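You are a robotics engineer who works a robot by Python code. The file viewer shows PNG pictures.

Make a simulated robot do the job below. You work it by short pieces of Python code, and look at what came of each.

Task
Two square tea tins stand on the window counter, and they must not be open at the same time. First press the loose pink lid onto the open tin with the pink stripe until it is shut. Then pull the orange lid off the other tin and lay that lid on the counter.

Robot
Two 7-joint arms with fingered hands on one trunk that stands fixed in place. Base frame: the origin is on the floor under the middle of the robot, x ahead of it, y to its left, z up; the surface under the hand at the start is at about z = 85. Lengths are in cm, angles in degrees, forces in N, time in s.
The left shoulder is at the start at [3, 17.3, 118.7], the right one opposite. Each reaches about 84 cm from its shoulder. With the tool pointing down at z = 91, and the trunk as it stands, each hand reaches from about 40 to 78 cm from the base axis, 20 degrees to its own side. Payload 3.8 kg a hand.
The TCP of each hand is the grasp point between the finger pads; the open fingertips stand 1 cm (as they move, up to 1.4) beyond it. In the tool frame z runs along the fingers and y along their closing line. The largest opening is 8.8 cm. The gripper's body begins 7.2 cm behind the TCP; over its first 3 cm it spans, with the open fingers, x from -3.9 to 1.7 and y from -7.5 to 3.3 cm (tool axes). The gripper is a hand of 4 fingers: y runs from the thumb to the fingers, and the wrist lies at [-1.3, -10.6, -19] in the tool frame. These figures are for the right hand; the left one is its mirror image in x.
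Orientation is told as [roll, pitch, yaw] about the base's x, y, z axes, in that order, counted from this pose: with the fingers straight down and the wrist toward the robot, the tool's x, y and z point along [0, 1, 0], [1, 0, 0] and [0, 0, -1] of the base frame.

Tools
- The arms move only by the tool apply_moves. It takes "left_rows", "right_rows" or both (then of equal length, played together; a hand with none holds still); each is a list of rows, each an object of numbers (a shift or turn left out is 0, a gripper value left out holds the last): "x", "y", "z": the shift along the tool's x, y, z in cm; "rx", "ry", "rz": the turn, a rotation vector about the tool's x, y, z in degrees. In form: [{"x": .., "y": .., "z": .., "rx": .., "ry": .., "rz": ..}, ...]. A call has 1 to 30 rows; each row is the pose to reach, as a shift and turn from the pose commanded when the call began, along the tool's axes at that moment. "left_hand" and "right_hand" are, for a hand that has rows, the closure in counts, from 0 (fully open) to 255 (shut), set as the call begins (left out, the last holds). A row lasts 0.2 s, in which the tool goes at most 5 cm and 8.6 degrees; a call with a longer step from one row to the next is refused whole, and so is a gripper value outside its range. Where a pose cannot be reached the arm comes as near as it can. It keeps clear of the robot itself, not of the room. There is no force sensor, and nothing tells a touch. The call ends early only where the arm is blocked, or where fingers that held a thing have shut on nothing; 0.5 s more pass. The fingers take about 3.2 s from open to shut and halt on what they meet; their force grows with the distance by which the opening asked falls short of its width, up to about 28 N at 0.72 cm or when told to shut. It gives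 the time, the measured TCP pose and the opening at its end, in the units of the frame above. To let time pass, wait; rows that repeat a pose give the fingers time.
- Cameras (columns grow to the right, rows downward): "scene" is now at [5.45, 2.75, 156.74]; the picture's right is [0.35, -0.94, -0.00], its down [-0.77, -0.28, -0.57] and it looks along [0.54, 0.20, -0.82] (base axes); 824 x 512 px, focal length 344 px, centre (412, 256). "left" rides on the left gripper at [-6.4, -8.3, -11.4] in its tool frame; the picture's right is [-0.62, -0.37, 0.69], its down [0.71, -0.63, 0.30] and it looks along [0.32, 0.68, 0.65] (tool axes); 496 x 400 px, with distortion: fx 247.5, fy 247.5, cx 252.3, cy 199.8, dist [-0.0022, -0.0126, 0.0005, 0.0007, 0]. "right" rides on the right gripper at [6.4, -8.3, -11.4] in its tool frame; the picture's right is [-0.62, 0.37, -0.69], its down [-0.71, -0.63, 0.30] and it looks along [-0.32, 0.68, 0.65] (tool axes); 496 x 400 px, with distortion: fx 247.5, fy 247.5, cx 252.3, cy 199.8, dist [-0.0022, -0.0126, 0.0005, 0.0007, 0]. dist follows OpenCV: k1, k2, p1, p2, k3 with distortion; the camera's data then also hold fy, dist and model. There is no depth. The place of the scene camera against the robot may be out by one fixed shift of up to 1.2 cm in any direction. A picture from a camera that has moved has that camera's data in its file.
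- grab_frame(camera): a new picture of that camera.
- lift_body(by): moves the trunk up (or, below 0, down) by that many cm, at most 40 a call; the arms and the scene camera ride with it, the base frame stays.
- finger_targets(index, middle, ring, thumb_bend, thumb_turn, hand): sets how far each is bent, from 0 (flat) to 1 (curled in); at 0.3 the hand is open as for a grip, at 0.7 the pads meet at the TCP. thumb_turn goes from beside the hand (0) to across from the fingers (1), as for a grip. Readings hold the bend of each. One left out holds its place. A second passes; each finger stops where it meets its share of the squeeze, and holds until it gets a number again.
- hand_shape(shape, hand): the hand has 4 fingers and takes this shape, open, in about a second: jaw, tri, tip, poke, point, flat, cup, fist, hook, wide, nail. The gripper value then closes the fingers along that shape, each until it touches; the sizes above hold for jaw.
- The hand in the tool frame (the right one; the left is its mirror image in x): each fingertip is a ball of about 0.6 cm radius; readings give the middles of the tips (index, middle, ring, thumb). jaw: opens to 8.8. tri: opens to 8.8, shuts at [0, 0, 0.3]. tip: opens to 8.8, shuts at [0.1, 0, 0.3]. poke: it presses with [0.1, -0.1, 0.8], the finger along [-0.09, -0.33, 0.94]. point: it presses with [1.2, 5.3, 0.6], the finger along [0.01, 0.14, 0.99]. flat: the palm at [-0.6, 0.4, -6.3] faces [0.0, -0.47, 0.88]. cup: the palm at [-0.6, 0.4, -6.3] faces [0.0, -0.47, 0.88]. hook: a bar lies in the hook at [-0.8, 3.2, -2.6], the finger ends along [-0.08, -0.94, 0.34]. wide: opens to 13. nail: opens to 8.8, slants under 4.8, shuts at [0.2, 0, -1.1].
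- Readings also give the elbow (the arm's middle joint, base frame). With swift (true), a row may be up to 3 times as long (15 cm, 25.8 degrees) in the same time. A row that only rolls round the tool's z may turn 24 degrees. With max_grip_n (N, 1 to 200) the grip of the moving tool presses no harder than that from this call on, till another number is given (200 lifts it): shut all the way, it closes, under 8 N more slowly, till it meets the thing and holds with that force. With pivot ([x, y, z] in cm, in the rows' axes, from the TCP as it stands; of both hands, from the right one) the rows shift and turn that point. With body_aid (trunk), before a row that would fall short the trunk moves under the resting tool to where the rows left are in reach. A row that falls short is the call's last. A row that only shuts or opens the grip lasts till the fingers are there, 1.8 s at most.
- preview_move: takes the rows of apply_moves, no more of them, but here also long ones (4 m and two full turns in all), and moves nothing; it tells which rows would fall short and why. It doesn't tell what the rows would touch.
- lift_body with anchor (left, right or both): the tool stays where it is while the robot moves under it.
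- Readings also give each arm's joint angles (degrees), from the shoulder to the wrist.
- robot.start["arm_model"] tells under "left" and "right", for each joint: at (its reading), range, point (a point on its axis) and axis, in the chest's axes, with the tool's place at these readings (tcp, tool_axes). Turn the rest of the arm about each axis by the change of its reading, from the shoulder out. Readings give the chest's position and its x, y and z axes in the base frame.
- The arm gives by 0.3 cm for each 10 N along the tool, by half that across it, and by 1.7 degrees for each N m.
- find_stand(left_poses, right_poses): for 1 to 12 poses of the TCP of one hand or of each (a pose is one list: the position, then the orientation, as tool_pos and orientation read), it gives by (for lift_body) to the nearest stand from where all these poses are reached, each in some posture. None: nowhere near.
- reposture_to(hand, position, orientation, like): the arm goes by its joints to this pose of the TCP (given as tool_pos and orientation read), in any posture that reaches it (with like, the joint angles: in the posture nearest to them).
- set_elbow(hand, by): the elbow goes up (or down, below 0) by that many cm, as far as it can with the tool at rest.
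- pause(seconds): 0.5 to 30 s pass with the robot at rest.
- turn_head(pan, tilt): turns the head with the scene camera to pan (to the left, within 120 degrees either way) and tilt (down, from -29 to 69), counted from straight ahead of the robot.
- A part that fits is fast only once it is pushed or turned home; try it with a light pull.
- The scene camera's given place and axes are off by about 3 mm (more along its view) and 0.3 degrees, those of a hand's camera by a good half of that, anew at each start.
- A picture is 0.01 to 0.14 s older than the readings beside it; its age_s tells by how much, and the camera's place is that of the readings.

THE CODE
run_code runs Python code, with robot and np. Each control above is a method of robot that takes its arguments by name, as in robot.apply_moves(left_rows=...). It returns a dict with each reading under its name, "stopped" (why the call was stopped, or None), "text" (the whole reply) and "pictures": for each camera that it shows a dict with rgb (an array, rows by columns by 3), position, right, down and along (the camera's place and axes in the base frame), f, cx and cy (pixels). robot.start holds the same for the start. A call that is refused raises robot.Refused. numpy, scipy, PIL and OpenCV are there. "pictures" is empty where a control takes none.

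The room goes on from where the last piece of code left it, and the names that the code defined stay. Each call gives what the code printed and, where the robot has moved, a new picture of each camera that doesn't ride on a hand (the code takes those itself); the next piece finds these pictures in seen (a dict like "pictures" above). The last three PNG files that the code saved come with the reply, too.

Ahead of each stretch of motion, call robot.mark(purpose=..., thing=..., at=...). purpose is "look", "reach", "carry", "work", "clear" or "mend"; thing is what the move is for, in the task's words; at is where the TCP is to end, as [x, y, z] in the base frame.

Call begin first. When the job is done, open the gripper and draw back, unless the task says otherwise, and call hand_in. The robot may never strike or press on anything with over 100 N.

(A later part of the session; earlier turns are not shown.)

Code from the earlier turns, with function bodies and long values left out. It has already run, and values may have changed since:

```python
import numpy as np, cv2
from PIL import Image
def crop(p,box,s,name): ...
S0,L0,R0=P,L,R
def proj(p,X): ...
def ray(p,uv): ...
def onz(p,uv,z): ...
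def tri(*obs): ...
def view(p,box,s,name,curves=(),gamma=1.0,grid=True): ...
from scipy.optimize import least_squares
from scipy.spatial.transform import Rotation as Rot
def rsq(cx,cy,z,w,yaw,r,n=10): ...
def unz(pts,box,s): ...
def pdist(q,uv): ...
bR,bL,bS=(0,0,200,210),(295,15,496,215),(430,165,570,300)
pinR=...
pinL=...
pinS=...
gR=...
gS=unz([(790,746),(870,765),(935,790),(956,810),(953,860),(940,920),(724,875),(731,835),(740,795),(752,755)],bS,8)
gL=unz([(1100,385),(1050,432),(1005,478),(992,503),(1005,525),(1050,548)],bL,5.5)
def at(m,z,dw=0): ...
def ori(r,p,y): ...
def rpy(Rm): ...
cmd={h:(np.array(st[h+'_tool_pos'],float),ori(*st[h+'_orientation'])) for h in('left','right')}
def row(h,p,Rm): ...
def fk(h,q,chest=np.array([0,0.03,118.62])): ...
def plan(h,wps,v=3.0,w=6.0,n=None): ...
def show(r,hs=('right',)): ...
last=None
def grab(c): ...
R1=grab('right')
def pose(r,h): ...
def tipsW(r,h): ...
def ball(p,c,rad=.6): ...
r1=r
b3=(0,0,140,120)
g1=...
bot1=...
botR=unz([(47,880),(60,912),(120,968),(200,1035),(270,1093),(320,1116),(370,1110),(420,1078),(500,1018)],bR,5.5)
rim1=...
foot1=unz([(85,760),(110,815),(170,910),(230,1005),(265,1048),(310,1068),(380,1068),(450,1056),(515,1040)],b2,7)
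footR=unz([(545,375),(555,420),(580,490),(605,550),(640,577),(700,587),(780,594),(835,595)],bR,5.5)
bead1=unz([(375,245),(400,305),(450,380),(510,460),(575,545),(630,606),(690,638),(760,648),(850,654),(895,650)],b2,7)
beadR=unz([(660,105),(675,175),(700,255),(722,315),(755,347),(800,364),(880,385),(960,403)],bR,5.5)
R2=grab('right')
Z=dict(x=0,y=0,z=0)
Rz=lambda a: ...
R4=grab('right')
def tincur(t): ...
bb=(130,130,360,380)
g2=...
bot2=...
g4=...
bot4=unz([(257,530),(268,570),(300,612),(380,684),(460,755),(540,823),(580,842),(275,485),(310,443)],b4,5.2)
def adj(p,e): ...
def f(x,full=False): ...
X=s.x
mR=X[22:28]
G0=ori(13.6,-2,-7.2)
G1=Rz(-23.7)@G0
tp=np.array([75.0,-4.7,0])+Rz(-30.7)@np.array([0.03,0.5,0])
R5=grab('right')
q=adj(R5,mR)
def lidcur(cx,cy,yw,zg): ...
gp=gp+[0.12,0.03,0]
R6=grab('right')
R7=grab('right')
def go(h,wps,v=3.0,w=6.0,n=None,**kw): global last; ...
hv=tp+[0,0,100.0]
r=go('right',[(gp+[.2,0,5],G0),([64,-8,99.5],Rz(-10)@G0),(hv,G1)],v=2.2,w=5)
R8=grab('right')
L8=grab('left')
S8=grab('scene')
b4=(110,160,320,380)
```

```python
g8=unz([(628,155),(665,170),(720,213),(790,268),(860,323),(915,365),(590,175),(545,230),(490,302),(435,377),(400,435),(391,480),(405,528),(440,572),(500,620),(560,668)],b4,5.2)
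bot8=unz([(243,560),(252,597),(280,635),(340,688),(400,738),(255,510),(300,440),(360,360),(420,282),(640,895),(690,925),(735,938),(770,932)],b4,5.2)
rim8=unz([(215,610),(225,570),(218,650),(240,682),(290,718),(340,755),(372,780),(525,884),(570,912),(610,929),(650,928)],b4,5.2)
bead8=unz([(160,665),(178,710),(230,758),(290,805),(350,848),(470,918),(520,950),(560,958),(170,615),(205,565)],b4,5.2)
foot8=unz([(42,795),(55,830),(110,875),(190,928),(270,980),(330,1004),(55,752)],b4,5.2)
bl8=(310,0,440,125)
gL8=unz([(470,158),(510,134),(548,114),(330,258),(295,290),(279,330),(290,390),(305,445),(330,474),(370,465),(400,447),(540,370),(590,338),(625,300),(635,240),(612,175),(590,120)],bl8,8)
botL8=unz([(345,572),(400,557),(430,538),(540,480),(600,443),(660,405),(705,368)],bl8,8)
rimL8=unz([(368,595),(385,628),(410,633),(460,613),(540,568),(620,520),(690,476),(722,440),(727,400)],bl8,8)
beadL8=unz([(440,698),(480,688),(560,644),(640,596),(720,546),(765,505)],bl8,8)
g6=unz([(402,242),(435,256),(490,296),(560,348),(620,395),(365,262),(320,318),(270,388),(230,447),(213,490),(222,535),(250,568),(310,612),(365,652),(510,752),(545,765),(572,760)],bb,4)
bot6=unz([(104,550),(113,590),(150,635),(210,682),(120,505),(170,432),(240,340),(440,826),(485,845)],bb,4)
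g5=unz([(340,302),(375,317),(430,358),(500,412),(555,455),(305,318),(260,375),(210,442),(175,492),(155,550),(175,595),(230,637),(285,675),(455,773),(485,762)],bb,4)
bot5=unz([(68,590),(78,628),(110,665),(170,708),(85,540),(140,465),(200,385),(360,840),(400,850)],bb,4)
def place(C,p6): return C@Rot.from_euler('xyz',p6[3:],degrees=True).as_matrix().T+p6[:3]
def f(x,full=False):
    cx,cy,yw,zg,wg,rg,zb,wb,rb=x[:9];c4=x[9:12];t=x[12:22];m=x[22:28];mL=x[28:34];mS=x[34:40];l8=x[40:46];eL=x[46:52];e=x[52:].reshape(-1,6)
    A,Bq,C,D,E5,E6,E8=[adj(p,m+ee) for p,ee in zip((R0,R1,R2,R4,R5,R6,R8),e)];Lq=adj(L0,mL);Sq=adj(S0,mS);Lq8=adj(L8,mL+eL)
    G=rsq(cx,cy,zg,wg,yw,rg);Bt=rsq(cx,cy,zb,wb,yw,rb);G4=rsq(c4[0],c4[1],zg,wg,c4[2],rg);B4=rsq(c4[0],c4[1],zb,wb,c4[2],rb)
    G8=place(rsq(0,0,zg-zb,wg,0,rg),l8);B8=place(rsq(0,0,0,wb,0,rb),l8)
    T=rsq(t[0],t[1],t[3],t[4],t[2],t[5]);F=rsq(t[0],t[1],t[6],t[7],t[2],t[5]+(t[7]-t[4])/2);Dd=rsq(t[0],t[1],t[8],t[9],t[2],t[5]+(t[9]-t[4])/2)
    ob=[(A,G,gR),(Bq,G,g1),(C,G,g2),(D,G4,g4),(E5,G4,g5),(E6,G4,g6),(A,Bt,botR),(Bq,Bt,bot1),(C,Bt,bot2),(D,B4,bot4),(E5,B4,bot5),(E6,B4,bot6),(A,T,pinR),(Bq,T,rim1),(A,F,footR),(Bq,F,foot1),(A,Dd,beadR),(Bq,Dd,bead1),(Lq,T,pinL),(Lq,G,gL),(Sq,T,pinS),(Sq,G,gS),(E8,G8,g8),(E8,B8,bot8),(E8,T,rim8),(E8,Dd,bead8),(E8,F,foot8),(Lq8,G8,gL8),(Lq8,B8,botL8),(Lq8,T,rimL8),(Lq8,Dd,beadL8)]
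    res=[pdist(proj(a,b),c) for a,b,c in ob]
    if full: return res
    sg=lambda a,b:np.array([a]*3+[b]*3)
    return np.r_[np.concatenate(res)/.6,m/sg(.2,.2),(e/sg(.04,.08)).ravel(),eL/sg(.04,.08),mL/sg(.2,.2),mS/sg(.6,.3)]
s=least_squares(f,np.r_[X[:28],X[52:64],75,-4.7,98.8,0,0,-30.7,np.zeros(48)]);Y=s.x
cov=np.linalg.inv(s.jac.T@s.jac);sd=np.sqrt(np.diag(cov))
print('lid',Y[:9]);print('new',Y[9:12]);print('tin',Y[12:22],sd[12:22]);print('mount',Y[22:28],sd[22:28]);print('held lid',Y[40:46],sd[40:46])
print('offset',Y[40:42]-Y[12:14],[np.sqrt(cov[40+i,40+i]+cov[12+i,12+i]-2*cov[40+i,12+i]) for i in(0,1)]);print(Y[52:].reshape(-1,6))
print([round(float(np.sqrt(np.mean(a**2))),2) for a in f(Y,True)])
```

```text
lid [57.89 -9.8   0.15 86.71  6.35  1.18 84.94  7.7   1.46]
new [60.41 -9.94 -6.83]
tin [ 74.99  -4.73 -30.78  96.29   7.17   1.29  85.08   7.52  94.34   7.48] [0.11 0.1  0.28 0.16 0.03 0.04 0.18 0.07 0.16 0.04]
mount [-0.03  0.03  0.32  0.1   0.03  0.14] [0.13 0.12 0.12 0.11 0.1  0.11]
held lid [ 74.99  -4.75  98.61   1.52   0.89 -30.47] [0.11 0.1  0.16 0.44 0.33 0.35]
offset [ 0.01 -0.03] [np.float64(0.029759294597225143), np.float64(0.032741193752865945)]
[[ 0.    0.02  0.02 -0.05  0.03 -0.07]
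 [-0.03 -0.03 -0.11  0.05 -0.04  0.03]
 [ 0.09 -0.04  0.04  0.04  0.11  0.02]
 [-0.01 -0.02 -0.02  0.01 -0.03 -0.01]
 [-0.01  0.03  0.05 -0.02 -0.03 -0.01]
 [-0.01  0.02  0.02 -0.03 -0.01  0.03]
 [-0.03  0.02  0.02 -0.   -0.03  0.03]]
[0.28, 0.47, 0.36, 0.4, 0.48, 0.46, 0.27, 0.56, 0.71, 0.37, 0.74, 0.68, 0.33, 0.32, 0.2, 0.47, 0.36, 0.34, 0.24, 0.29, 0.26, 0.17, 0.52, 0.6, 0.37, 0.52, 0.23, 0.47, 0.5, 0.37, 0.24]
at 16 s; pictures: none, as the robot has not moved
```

```python
mR=Y[22:28];mL=Y[28:34];mS=Y[34:40];tin=Y[12:22]
dR=Rot.from_euler('xyz',[-.8,-.35,-.2],degrees=True).as_matrix()
c=Y[40:43].copy();p=cmd['right'][0]
p2=c+dR@(p-c)+[0,0.02,0];G2=dR@G1
robot.mark(purpose='carry',thing='pink lid',at=[float(p2[0]),float(p2[1]),96.9])
r=go('right',[(p2+[0,0,-1.2],G2),(p2+[0,0,-3.1],G2)],n=7);r9=r
R9=grab('right');L9=grab('left')
def tincur(t): return [(rsq(t[0],t[1],t[8],t[9],t[2],t[5]+.15),'cyan'),(rsq(t[0],t[1],t[6],t[7],t[2],t[5]+.15),'cyan')]
cc=tincur(tin)+lidcur(tin[0],tin[1],tin[2],98.61-3.1+1.76)
view(adj(R9,mR),b4,5.2,'r.png',cc,.7)
view(adj(L9,mL),bl8,8,'l.png',cc,.7)
```

```text
t 17.9 stopped None chest [0.01, 0.09, 118.63]
right {'tool_pos': [75.08, -4.23, 96.74], 'orientation': [13.3, -2.7, -31.2], 'finger_gap': 7.63, 'shape': 'jaw', 'bend': [0.34, 0.34, 0.34, 0.41, 0.98], 'fingertips': [[0.51, 4.6, 0.34], [-0.91, 4.57, 0.32], [-2.32, 4.63, 0.07], [-0.04, -4.39, 0.17]], 'joint angles': [-22.8, 86.1, -43.6, 34.8, 0.5, 32.8, 57.8], 'elbow': [33.67, -7.38, 121.59]}
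at 18 s; pictures: scene, r.png, l.png
```

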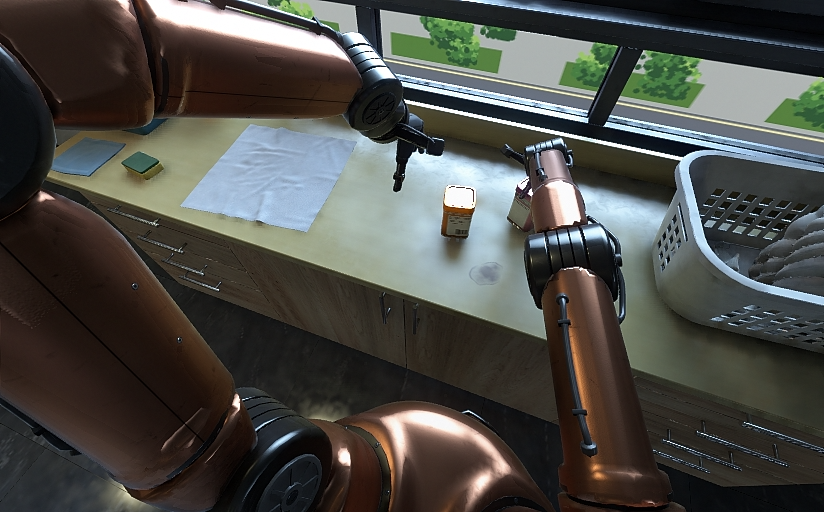

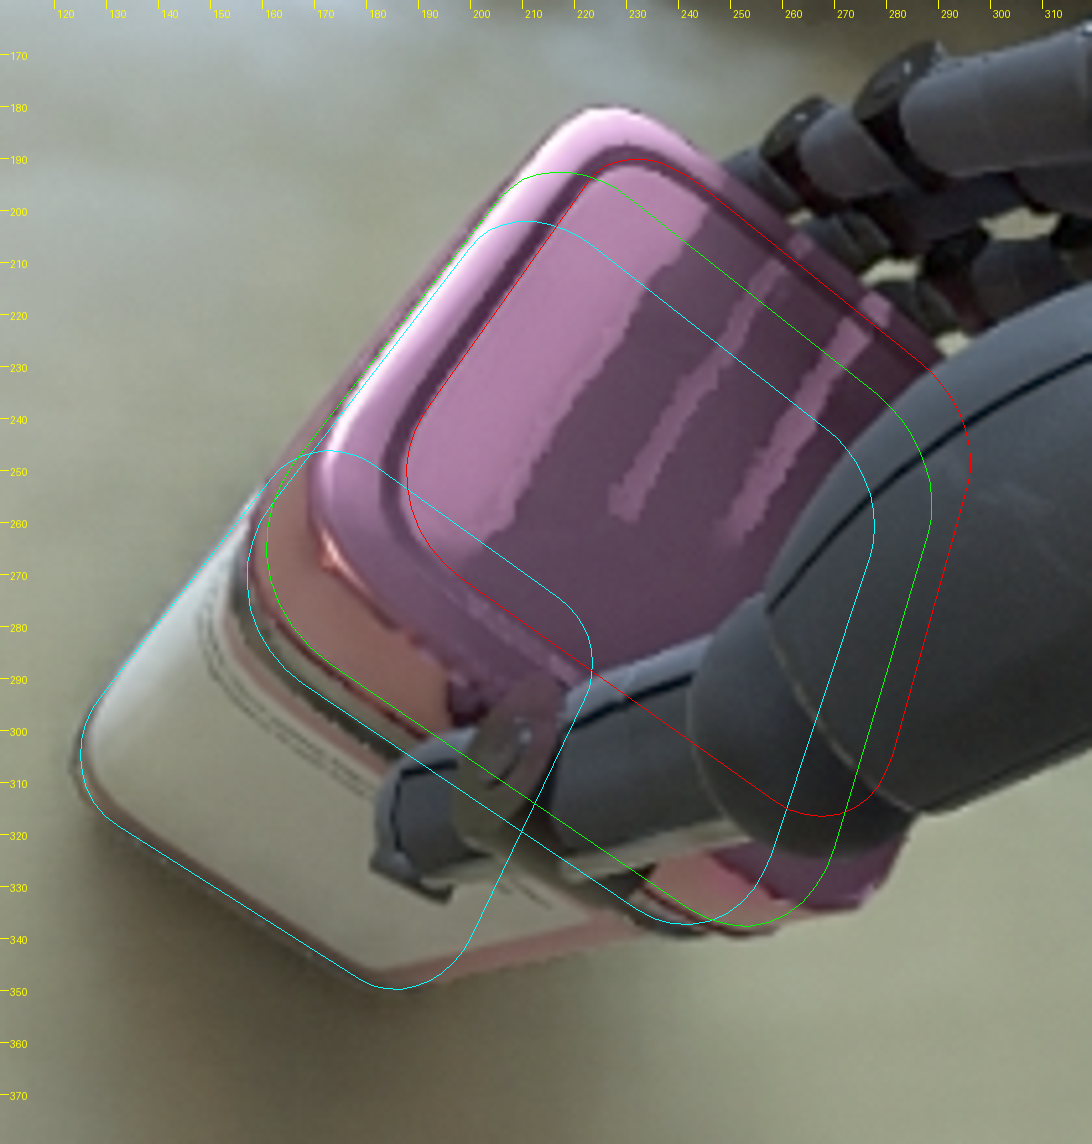

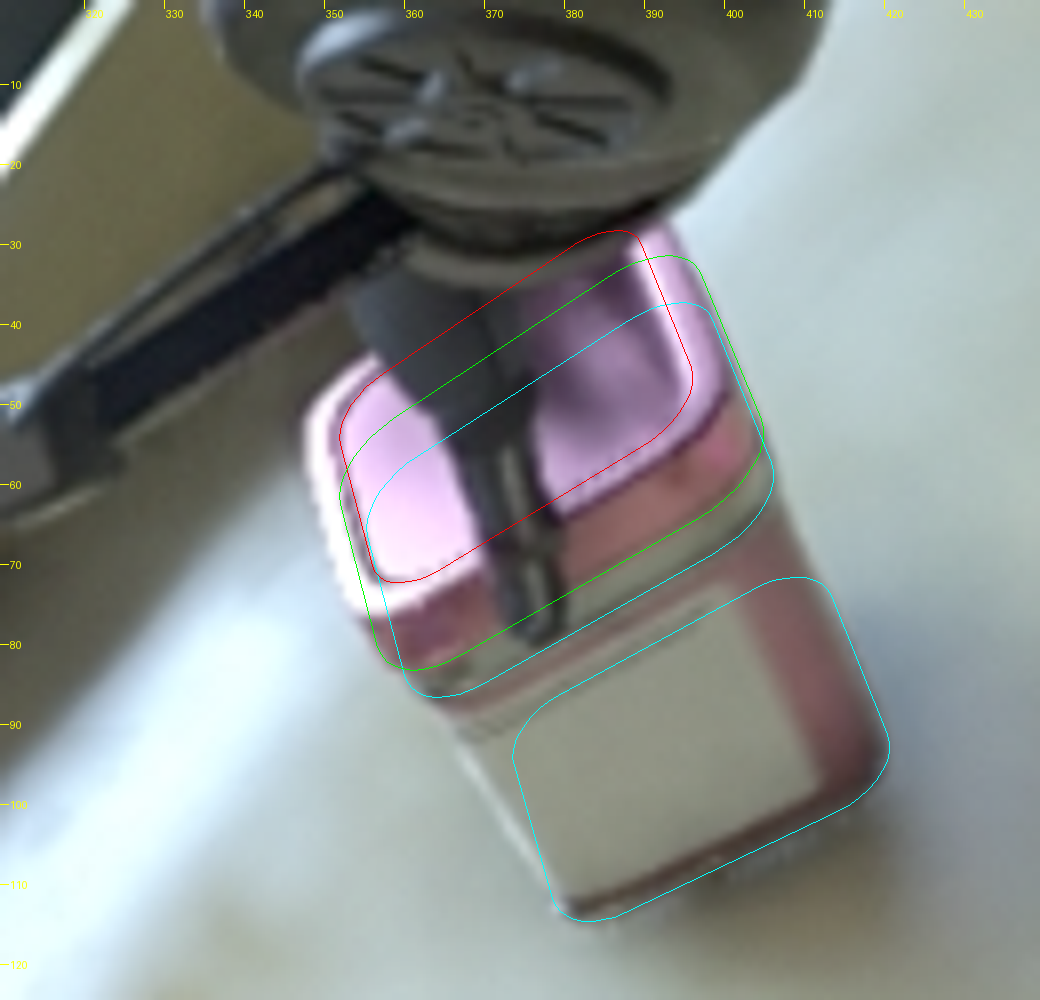

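```python
p=cmd['right'][0];print(p)
robot.mark(purpose='work',thing='pink lid',at=[float(p[0]),float(p[1]),float(p[2]-1.5)])
r=go('right',[(p+[0.03,-0.05,-1.5],G2)],n=7,max_grip_n=22);r10=r
print(cmd['right'][0])
R10=grab('right');L10=grab('left')
view(adj(R10,mR),b4,5.2,'r.png',[],.7)
view(adj(L10,mL),(295,15,440,215),6,'l.png',[],.7)
```

```text
[75.27 -4.25 96.9 ]
t 19.6 stopped None chest [-0.01, 0.02, 118.64]
right {'tool_pos': [75.31, -4.35, 96.08], 'orientation': [13.6, -2.9, -31.0], 'finger_gap': 7.69, 'shape': 'jaw', 'bend': [0.34, 0.34, 0.34, 0.41, 0.98], 'fingertips': [[0.51, 4.6, 0.34], [-1.08, 4.45, 0.35], [-2.32, 4.63, 0.07], [0.12, -4.36, 0.15]], 'joint angles': [-22.0, 87.3, -43.6, 33.4, 0.5, 32.3, 58.1], 'elbow': [33.9, -7.56, 121.2]}
[75.3 -4.3 95.4]
at 20 s; pictures: scene, r.png, l.png
```

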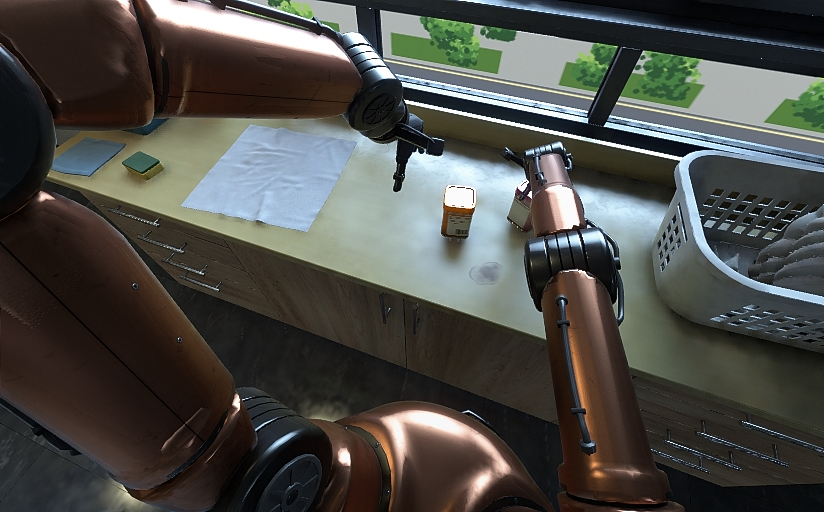

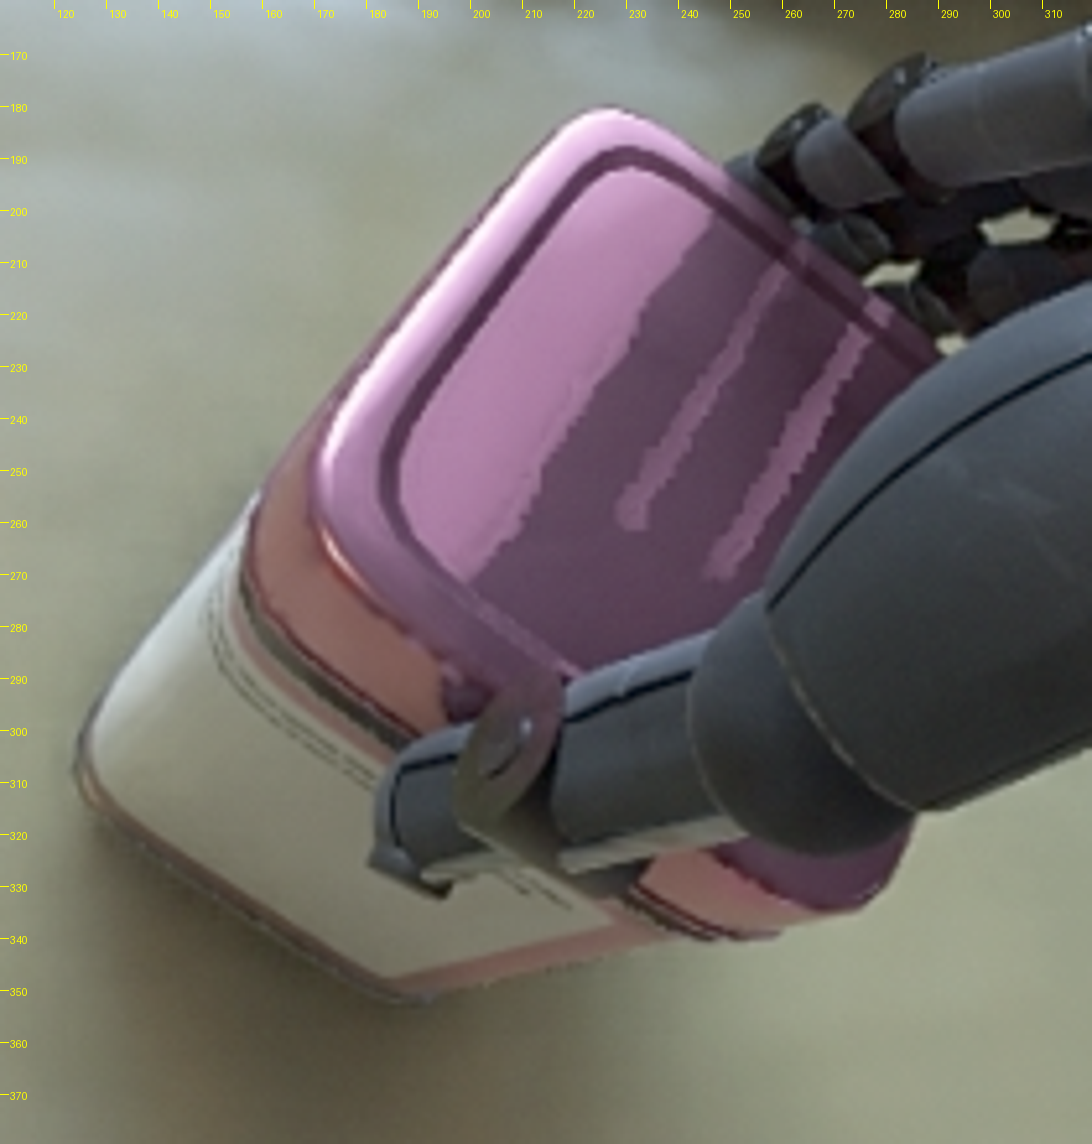

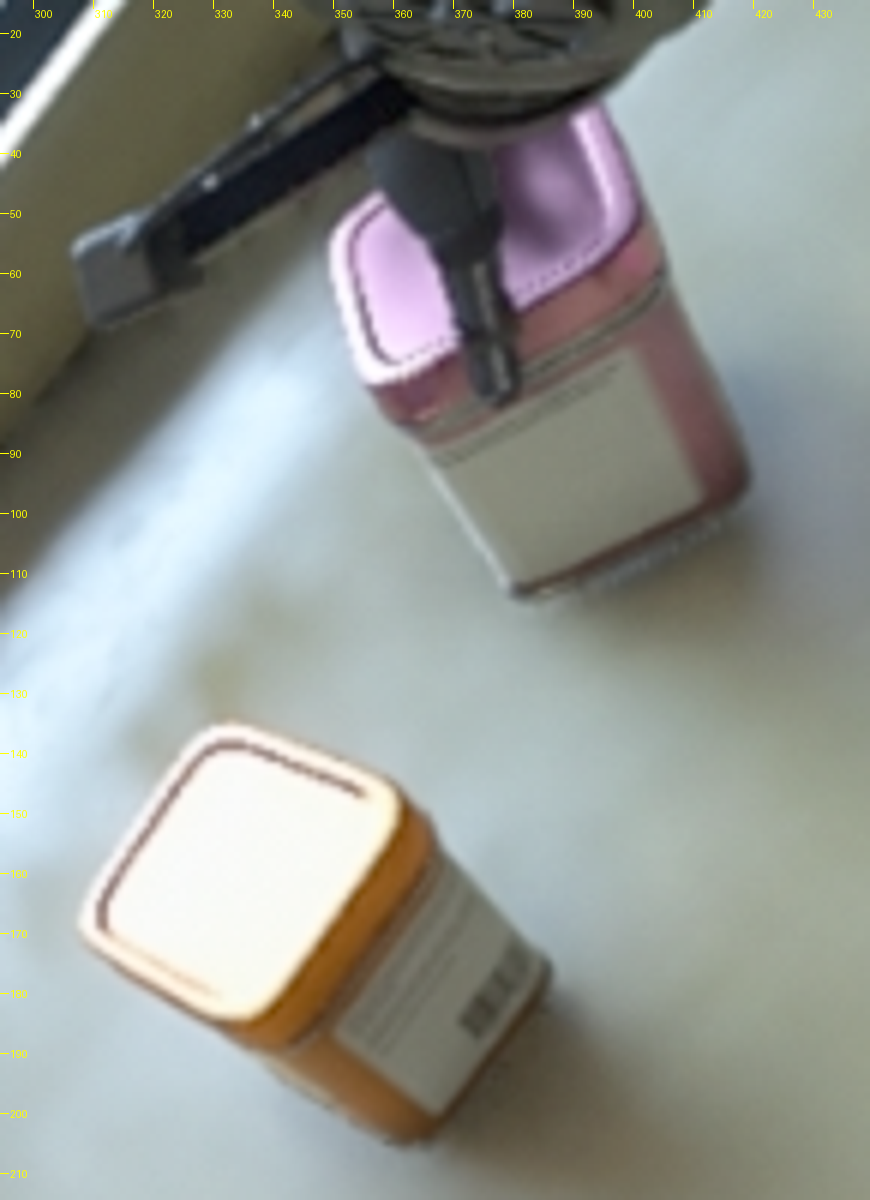

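```python
p=cmd['right'][0]
robot.mark(purpose='work',thing='pink lid',at=[float(p[0]),float(p[1]),float(p[2]-.65)])
r=go('right',[(p+[0,0,-.65],G2)],n=4,max_grip_n=28);r11=r
print(cmd['right'][0])
R11=grab('right');L11=grab('left')
view(adj(R11,mR),b4,5.2,'r.png',[],.7)
view(adj(L11,mL),(295,15,440,215),6,'l.png',[],.7)
```

```text
t 20.5 stopped None chest [-0.25, -0.03, 118.71]
right {'tool_pos': [75.29, -4.39, 95.94], 'orientation': [13.7, -3.1, -31.0], 'finger_gap': 7.57, 'shape': 'jaw', 'bend': [0.34, 0.35, 0.34, 0.4, 0.98], 'fingertips': [[0.52, 4.5, 0.19], [-0.87, 4.51, 0.31], [-2.34, 4.49, 0.02], [0.04, -4.4, 0.16]], 'joint angles': [-21.6, 88.0, -43.8, 32.3, 0.4, 32.5, 58.5], 'elbow': [33.79, -7.7, 120.42]}
[75.3  -4.3  94.75]
at 20 s; pictures: scene, r.png, l.png
```

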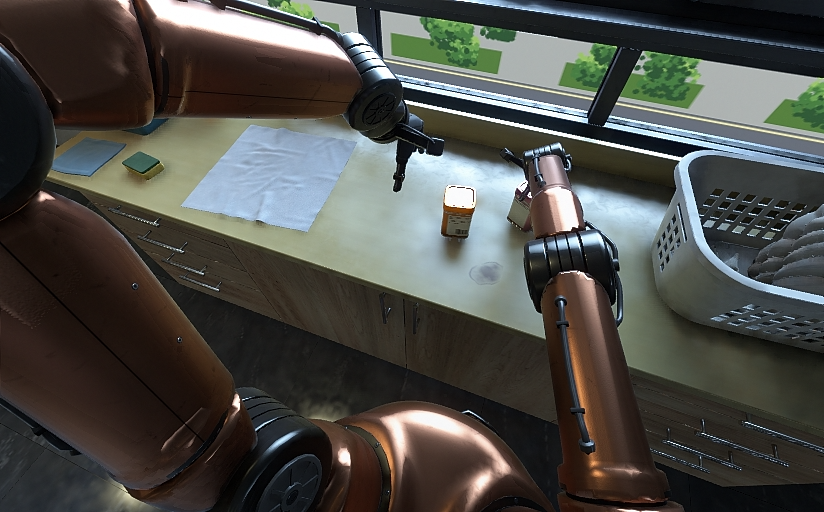

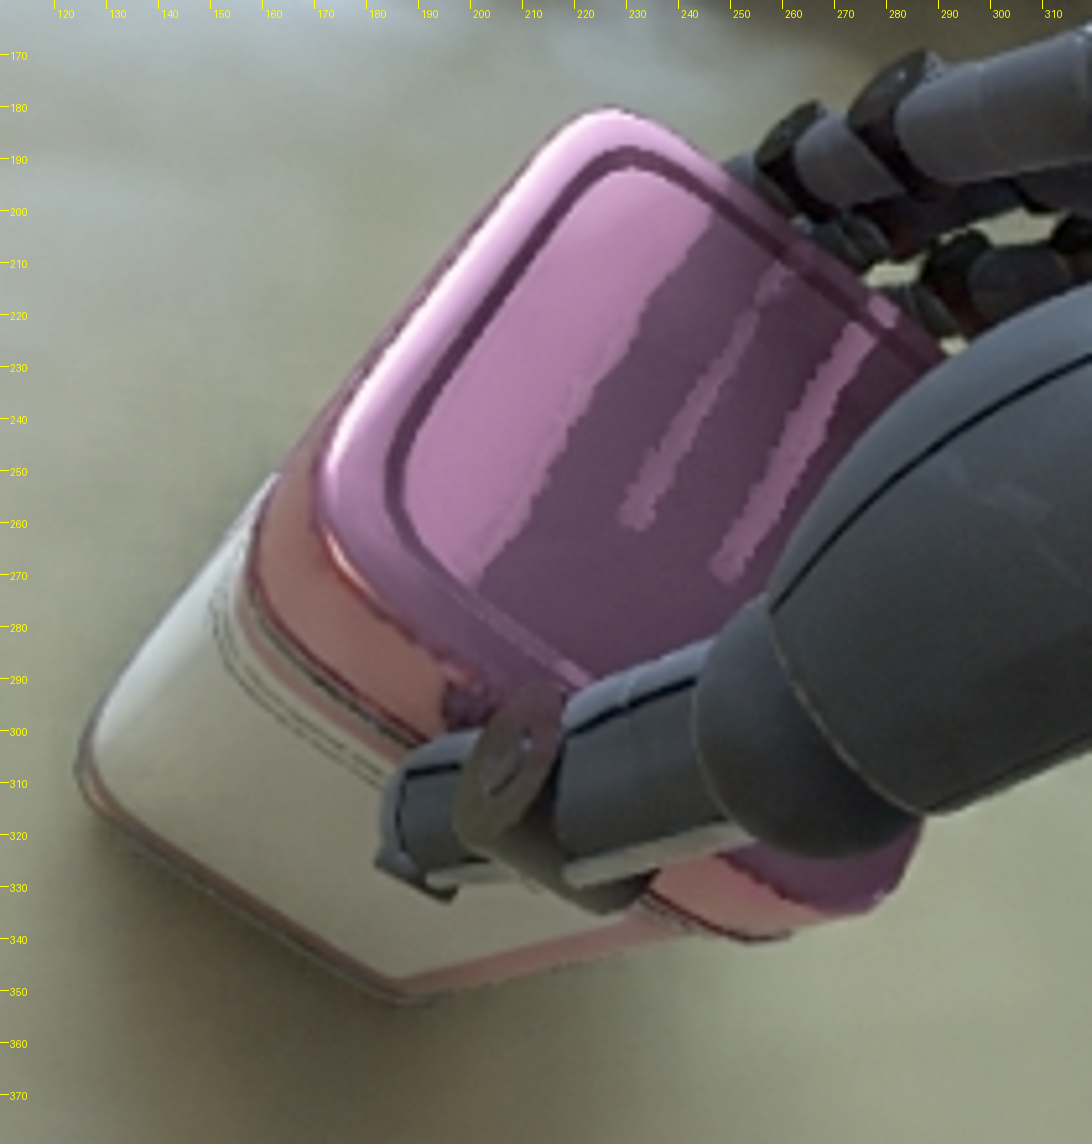

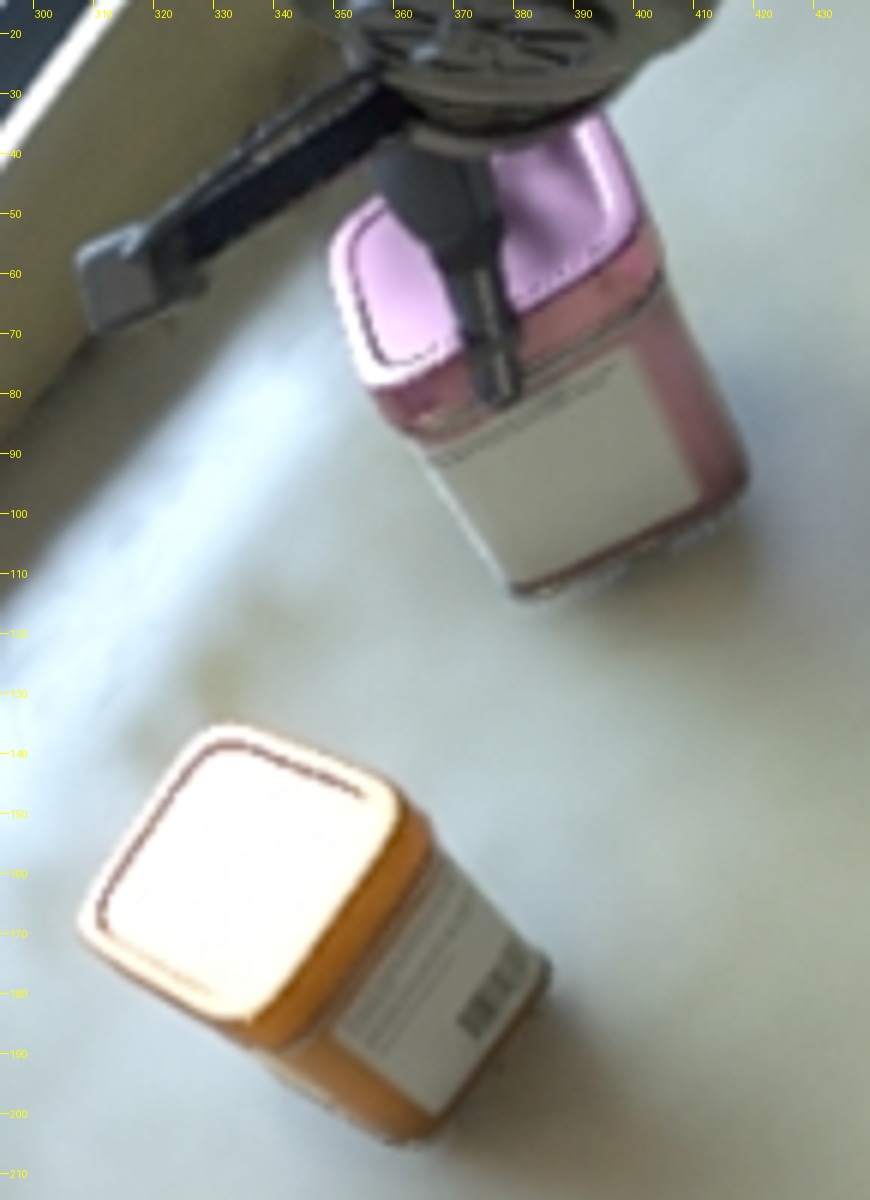

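```python
p=cmd['right'][0]
robot.mark(purpose='work',thing='pink lid',at=[float(p[0]),float(p[1]),float(p[2]-.35)])
r=go('right',[(p+[0,0,-.35],G2)],n=3);r12=r
R12=grab('right');L12=grab('left')
def side(ims,name):
    W=sum(i.width for i in ims);o=Image.new('RGB',(W,max(i.height for i in ims)));x=0
    for i in ims:o.paste(i,(x,0));x+=i.width
    o.save(name)
side([view(q,(145,250,200,320),9,None,[],.7) for q in(R10,R11,R12)],'r.png')
side([view(q,(345,40,415,100),8,None,[],.7) for q in(L10,L11,L12)],'l.png')
```

```text
t 21.1 stopped None chest [-0.29, -0.01, 118.71]
right {'tool_pos': [75.29, -4.4, 95.9], 'orientation': [13.8, -3.2, -30.9], 'finger_gap': 7.53, 'shape': 'jaw', 'bend': [0.34, 0.35, 0.35, 0.4, 0.98], 'fingertips': [[0.52, 4.5, 0.19], [-0.87, 4.51, 0.31], [-2.34, 4.49, 0.02], [-0.07, -4.3, 0.18]], 'joint angles': [-21.5, 88.0, -43.7, 32.3, 0.4, 32.2, 58.3], 'elbow': [34.1, -8.05, 120.59]}
at 21 s; pictures: scene, r.png, l.png
```

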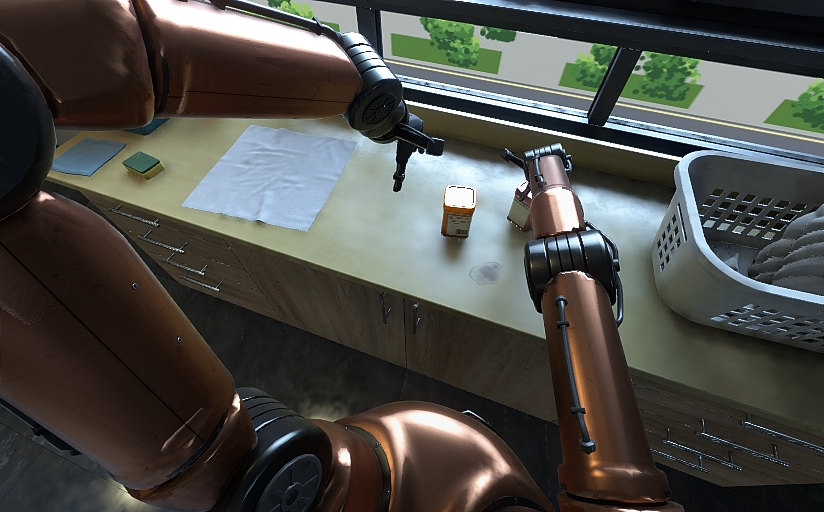

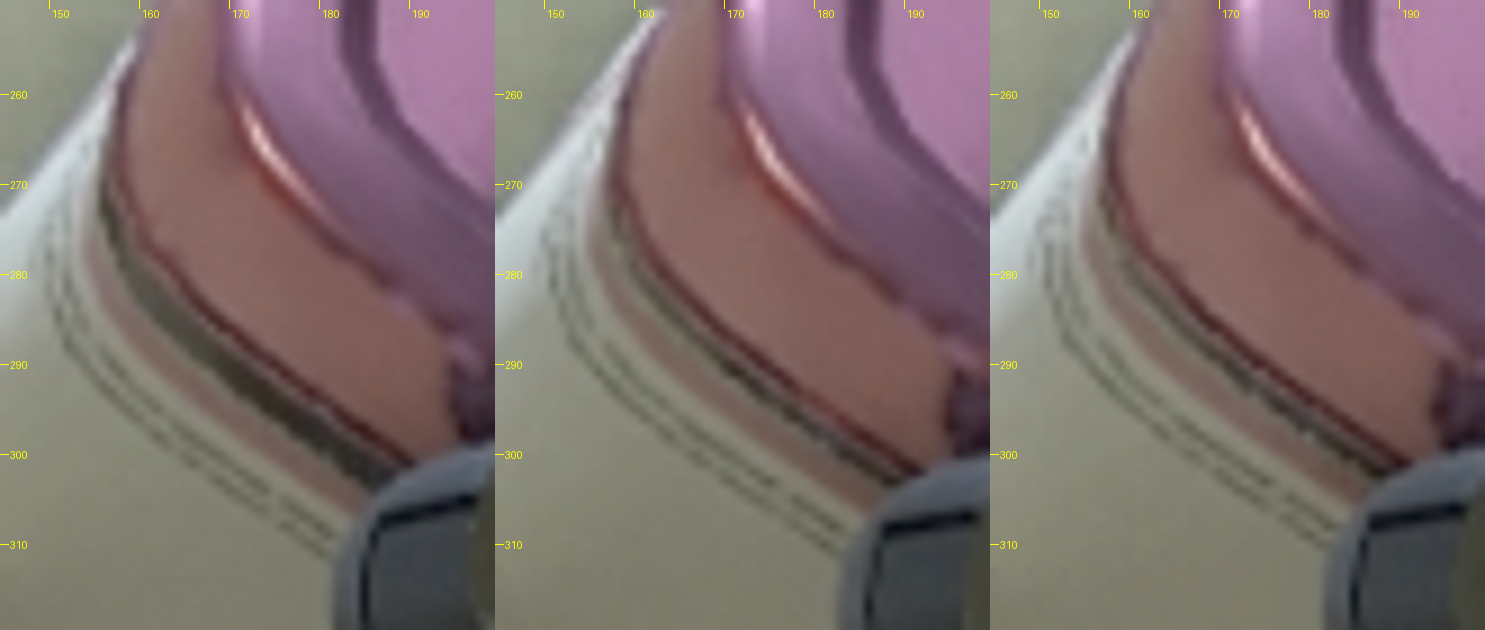

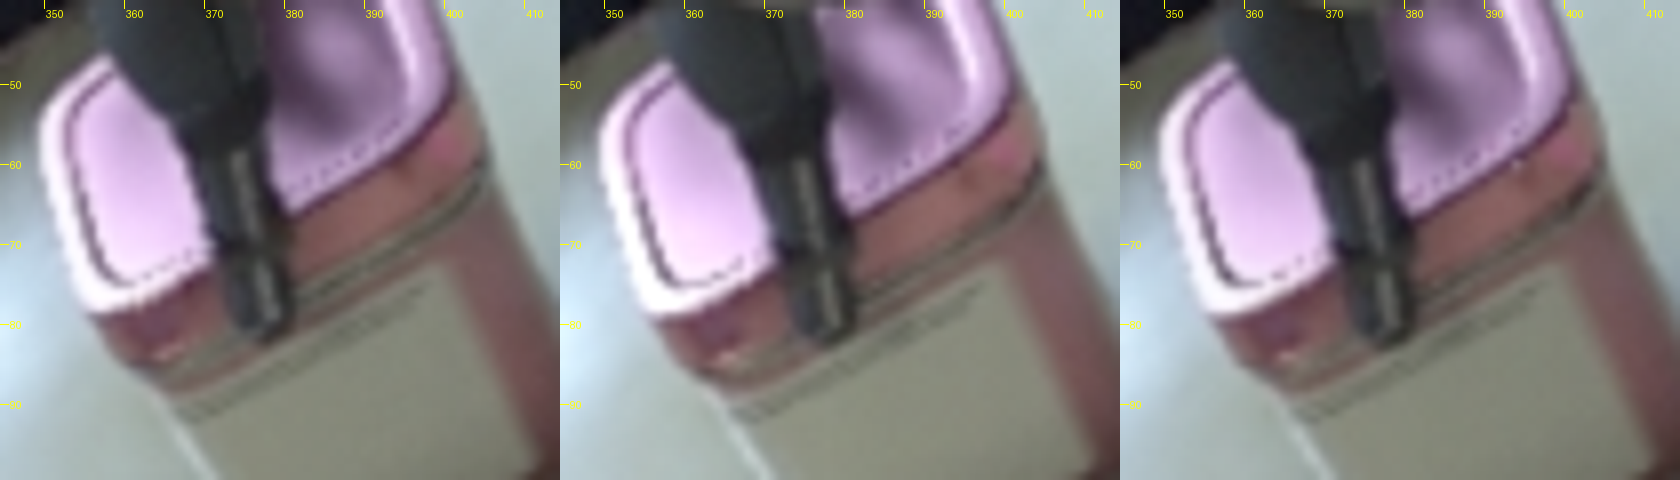

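```python
p=cmd['right'][0].copy();p[2]=96.55
robot.mark(purpose='work',thing='pink lid',at=[float(a) for a in p])
r=go('right',[(p,G2)],n=6,max_grip_n=15);r13=r
R13=grab('right');L13=grab('left')
side([view(q,(115,240,210,360),7,None,[],.7) for q in(R12,R13)],'r.png')
side([view(q,(345,40,430,125),8,None,[],.7) for q in(L9,L13)],'l.png')
```

```text
t 22.6 stopped None chest [-0.01, 0.04, 118.54]
right {'tool_pos': [75.3, -4.17, 96.51], 'orientation': [13.2, -2.5, -31.2], 'finger_gap': 7.78, 'shape': 'jaw', 'bend': [0.33, 0.34, 0.34, 0.4, 0.98], 'fingertips': [[0.53, 4.6, 0.3], [-0.98, 4.64, 0.43], [-2.37, 4.58, 0.08], [0.14, -4.35, 0.16]], 'joint angles': [-22.4, 86.6, -43.5, 34.0, 0.3, 32.9, 57.9], 'elbow': [33.66, -7.33, 121.2]}
at 23 s; pictures: scene, r.png, l.png
```

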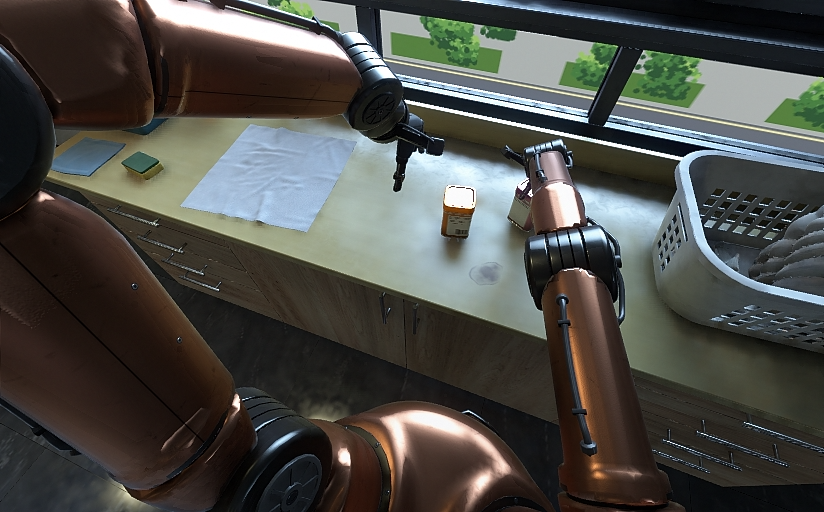

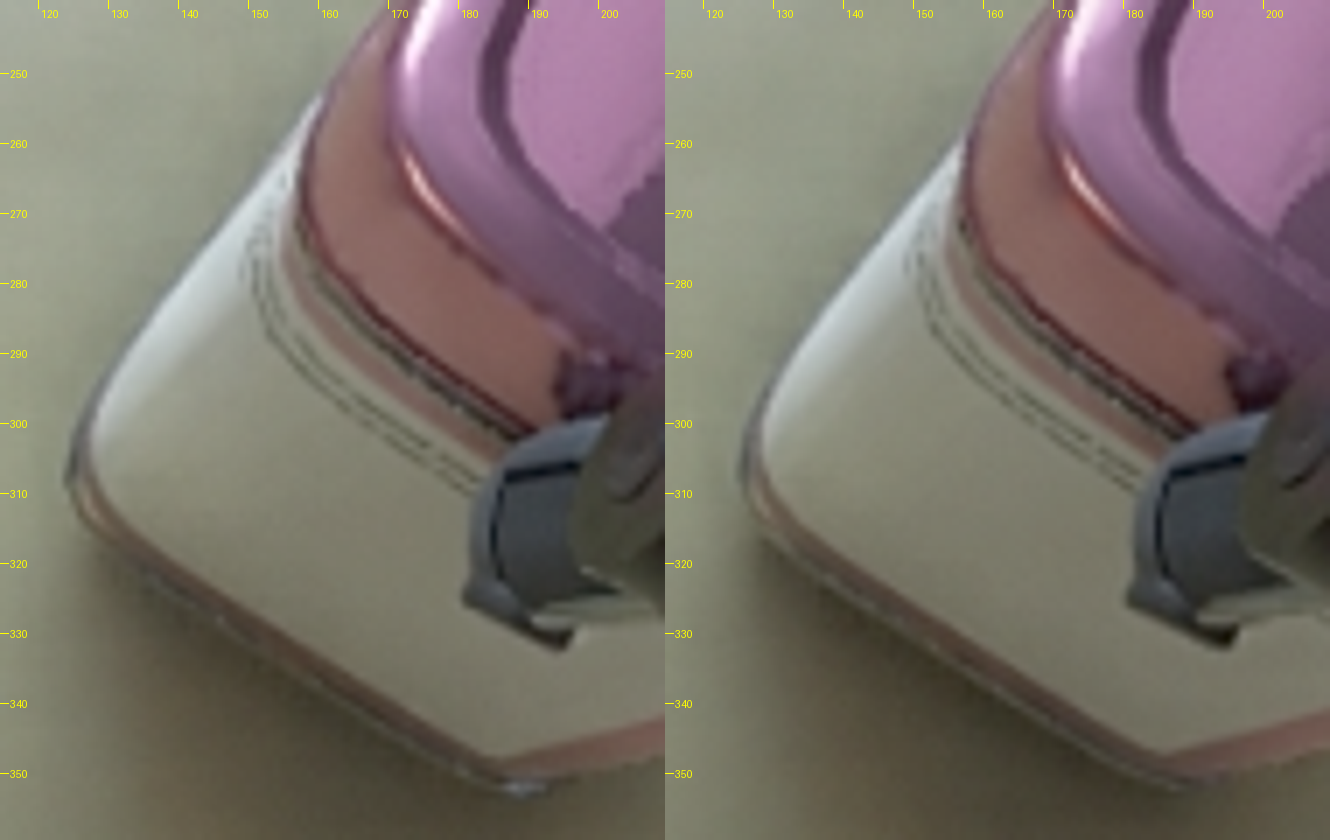

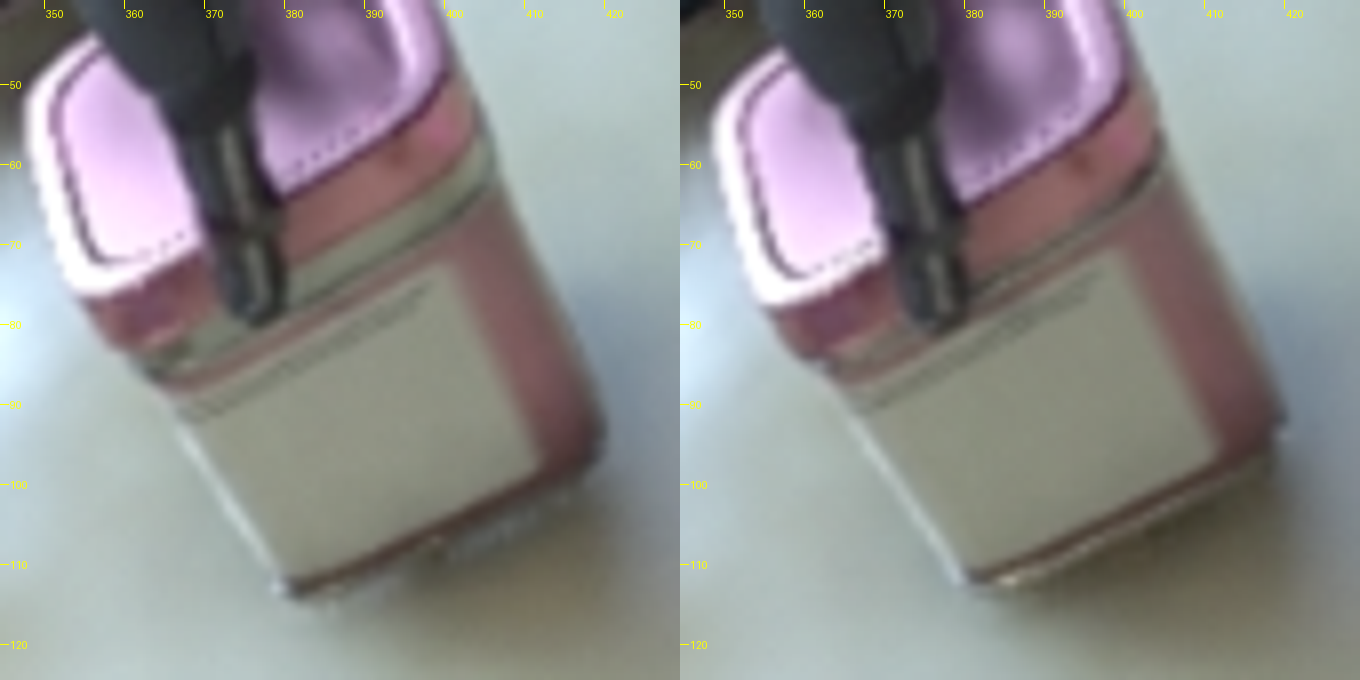

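```python
p=cmd['right'][0].copy();p[2]=95.85
robot.mark(purpose='carry',thing='pink tin',at=[float(a) for a in p])
r=go('right',[(p,G2)],n=3)
robot.mark(purpose='clear',thing='pink lid',at=[float(p[0]),float(p[1]),100.0])
r=robot.apply_moves(right_rows=[Z],right_hand=0);show(r)
R14=grab('right')
ogL=unz([(335,728),(290,708),(240,688),(210,682),(185,697),(150,745),(115,797),(93,835),(105,862),(150,888),(195,912)],bL,5.5)
ogS=unz([(160,180),(240,179),(300,187),(338,197),(348,230),(348,270),(248,331),(177,324)],bS,8)
of1=unz([(0,457),(100,515),(200,573),(300,632),(400,685),(470,710),(530,705),(600,663),(700,596),(780,535)],b3,7)
ofL=unz([(505,905),(470,955),(430,1005),(395,1043),(365,1050),(320,1032)],bL,5.5)
def f(x):
    G=rsq(x[0],x[1],x[3],6.35,x[2],1.18);F=rsq(x[0],x[1],85.08,7.52,x[2],1.46)
    return np.r_[pdist(proj(adj(L0,mL),G),ogL),pdist(proj(adj(S0,mS),G),ogS),pdist(proj(adj(R1,mR+Y[58:64]),F),of1),pdist(proj(adj(L0,mL),F),ofL)]
s=least_squares(f,[66,12,11.7,96.3]);og=s.x;print(og,np.std(s.fun))
oc=np.array([og[0],og[1],0]);oy=og[2];ex=Rz(oy)@[1,0,0];ey=Rz(oy)@[0,1,0];ez=np.array([0,0,1.])
HL=ori(-73,0,oy);HR=ori(10,-1.5,oy)
lg=oc+.5*ey+90.2*ez;lpre=lg-8*HL[:,2]
rg=oc+.55*ey+95.65*ez
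wl=[([57,24.5,104],ori(-45,0,oy*.6)),(lpre,HL)]
wr=[(p+[-.15,.1,4],G2),(np.r_[(p[:2]+rg[:2])/2,102],ori(12,-2,-10)),(rg+3.5*ez,HR)]
print(robot.preview_move(left_rows=plan('left',wl+[(lg,HL)],n=26),right_rows=plan('right',wr+[(rg,HR)],n=26))['text'])
# finger outline in tool frame
pp,Q=pose(r1,'right');q=adj(R1,mR)
for nm,uv,x0 in(('tip',(258,193),.5),('dip',(268,188),.6),('pip',(283,185),.7),('mid',(305,180),.7),('mcp',(328,177),.7),('thIP',(207,318),0),('thMP',(255,293),0)):
    o=Q.T@(q['position']-pp);d=Q.T@ray(q,uv);print(nm,o+d*(x0-o[0])/d[0])
```

```text
t 23.9 stopped None chest [-0.08, 0.07, 118.63]
right {'tool_pos': [75.31, -4.27, 96.0], 'orientation': [13.1, -2.7, -31.0], 'finger_gap': 7.78, 'shape': 'jaw', 'bend': [0.33, 0.34, 0.34, 0.4, 0.98], 'fingertips': [[0.53, 4.6, 0.3], [-0.98, 4.64, 0.43], [-2.37, 4.58, 0.08], [0.14, -4.35, 0.16]], 'joint angles': [-21.9, 87.6, -43.6, 32.5, 0.2, 33.3, 58.2], 'elbow': [34.03, -7.44, 120.66]}
t 24.8 stopped None chest [-0.03, 0.07, 118.63]
right {'tool_pos': [75.37, -4.29, 95.82], 'orientation': [13.0, -2.6, -31.0], 'finger_gap': 8.58, 'shape': 'jaw', 'bend': [0.3, 0.31, 0.31, 0.31, 0.97], 'fingertips': [[0.57, 4.8, 0.28], [-0.94, 4.87, 0.29], [-2.41, 4.92, -0.06], [0.03, -4.99, 0.19]], 'joint angles': [-21.8, 87.8, -43.6, 32.3, 0.2, 33.4, 58.2], 'elbow': [33.79, -8.16, 120.74]}
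[65.92 12.32 11.87 96.5 ] 0.42203117539627205
every row is in reach
left fingertips at the last pose, as now bent (base frame): [[70.8, 13.5, 90.8], [70.8, 13.8, 89.4], [70.6, 14.5, 88.2], [61.0, 11.7, 90.3]]
right fingertips at the last pose, as now bent (base frame): [[70.4, 14.3, 95.6], [70.7, 13.0, 95.3], [71.1, 11.5, 95.4], [60.9, 11.9, 95.4]]
tip [0.5  5.11 0.46]
dip [ 0.6   4.96 -0.71]
pip [ 0.7   4.17 -2.45]
mid [ 0.7   3.57 -4.32]
mcp [ 0.7   2.83 -5.94]
thIP [ 0.   -4.39 -0.38]
thMP [ 0.   -3.24 -3.04]
at 25 s; pictures: scene
```

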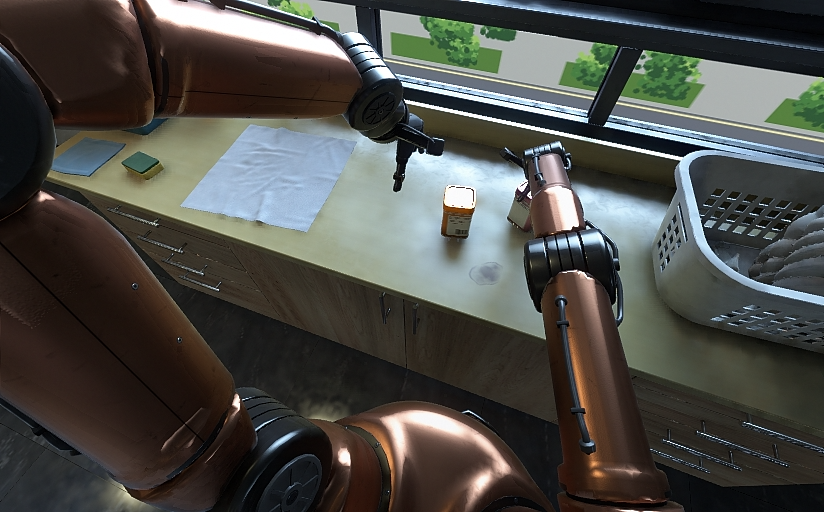

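```python
def go2(wl,wr,n,**kw):
    a,b=plan('left',wl,n=n),plan('right',wr,n=n)
    pv=robot.preview_move(left_rows=a,right_rows=b)['text']
    if not pv.startswith('every row'): print('NOT MOVED',pv);return None
    r=robot.apply_moves(left_rows=a,right_rows=b,**kw)
    cmd['left']=(np.array(wl[-1][0],float),wl[-1][1]);cmd['right']=(np.array(wr[-1][0],float),wr[-1][1])
    if r['stopped']:
        for h in cmd: cmd[h]=pose(r,h)
    show(r,('left','right'));return r
HL=ori(-76,0,oy)
lg=oc+1.3*ey+90.6*ez;lpre=lg-6*HL[:,2]
wl=[([57,24,104],ori(-48,0,oy*.6)),(lpre,HL)]
wr=[(p+[-.1,.05,3.5],G2),(np.r_[(p[:2]+rg[:2])/2,101.5],ori(12,-2,-10)),(rg+3.3*ez,HR)]
robot.mark(purpose='reach',thing='orange tin and its lid',at=[float(a) for a in rg])
r=go2(wl,wr,20);r15=r
R15=grab('right');L15=grab('left');S15=grab('scene')
oc_=[(rsq(og[0],og[1],96.3,6.35,og[2],1.18),'red'),(rsq(og[0],og[1],94.53,7.7,og[2],1.46),'lime'),(rsq(og[0],og[1],85.08,7.52,og[2],1.46),'cyan')]
view(adj(R15,mR),(0,0,496,400),2.6,'r.png',oc_,.7,False)
view(adj(L15,mL),(0,0,496,400),2.6,'l.png',oc_,.7,False)
view(adj(S15,mS),(340,150,570,290),6,'a.png',oc_,.7)
```

```text
t 29.3 stopped None chest [0.08, -0.05, 118.63]
left {'tool_pos': [64.53, 19.3, 92.15], 'orientation': [-75.7, -0.1, 11.7], 'finger_gap': 8.73, 'shape': 'jaw', 'bend': [0.3, 0.3, 0.3, 0.3, 0.97], 'fingertips': [[-0.5, 4.94, 0.24], [0.86, 4.98, 0.28], [2.31, 5.06, 0.04], [-0.06, -4.96, 0.05]], 'joint angles': [55.0, 88.7, 56.3, 66.9, 23.5, 25.8, -45.7], 'elbow': [23.89, 40.24, 108.89]}
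right {'tool_pos': [65.8, 12.8, 98.96], 'orientation': [10.1, -1.3, 12.0], 'finger_gap': 8.07, 'shape': 'jaw', 'bend': [0.31, 0.3, 0.3, 0.34, 0.97], 'fingertips': [[0.46, 4.96, 0.21], [-0.95, 5.0, 0.29], [-2.31, 5.1, 0.0], [-0.02, -5.01, 0.1]], 'joint angles': [-29.4, 72.8, -15.9, 57.3, -6.0, 19.2, 19.0], 'elbow': [31.28, -5.34, 129.71]}
at 30 s; pictures: scene, r.png, l.png, a.png
```

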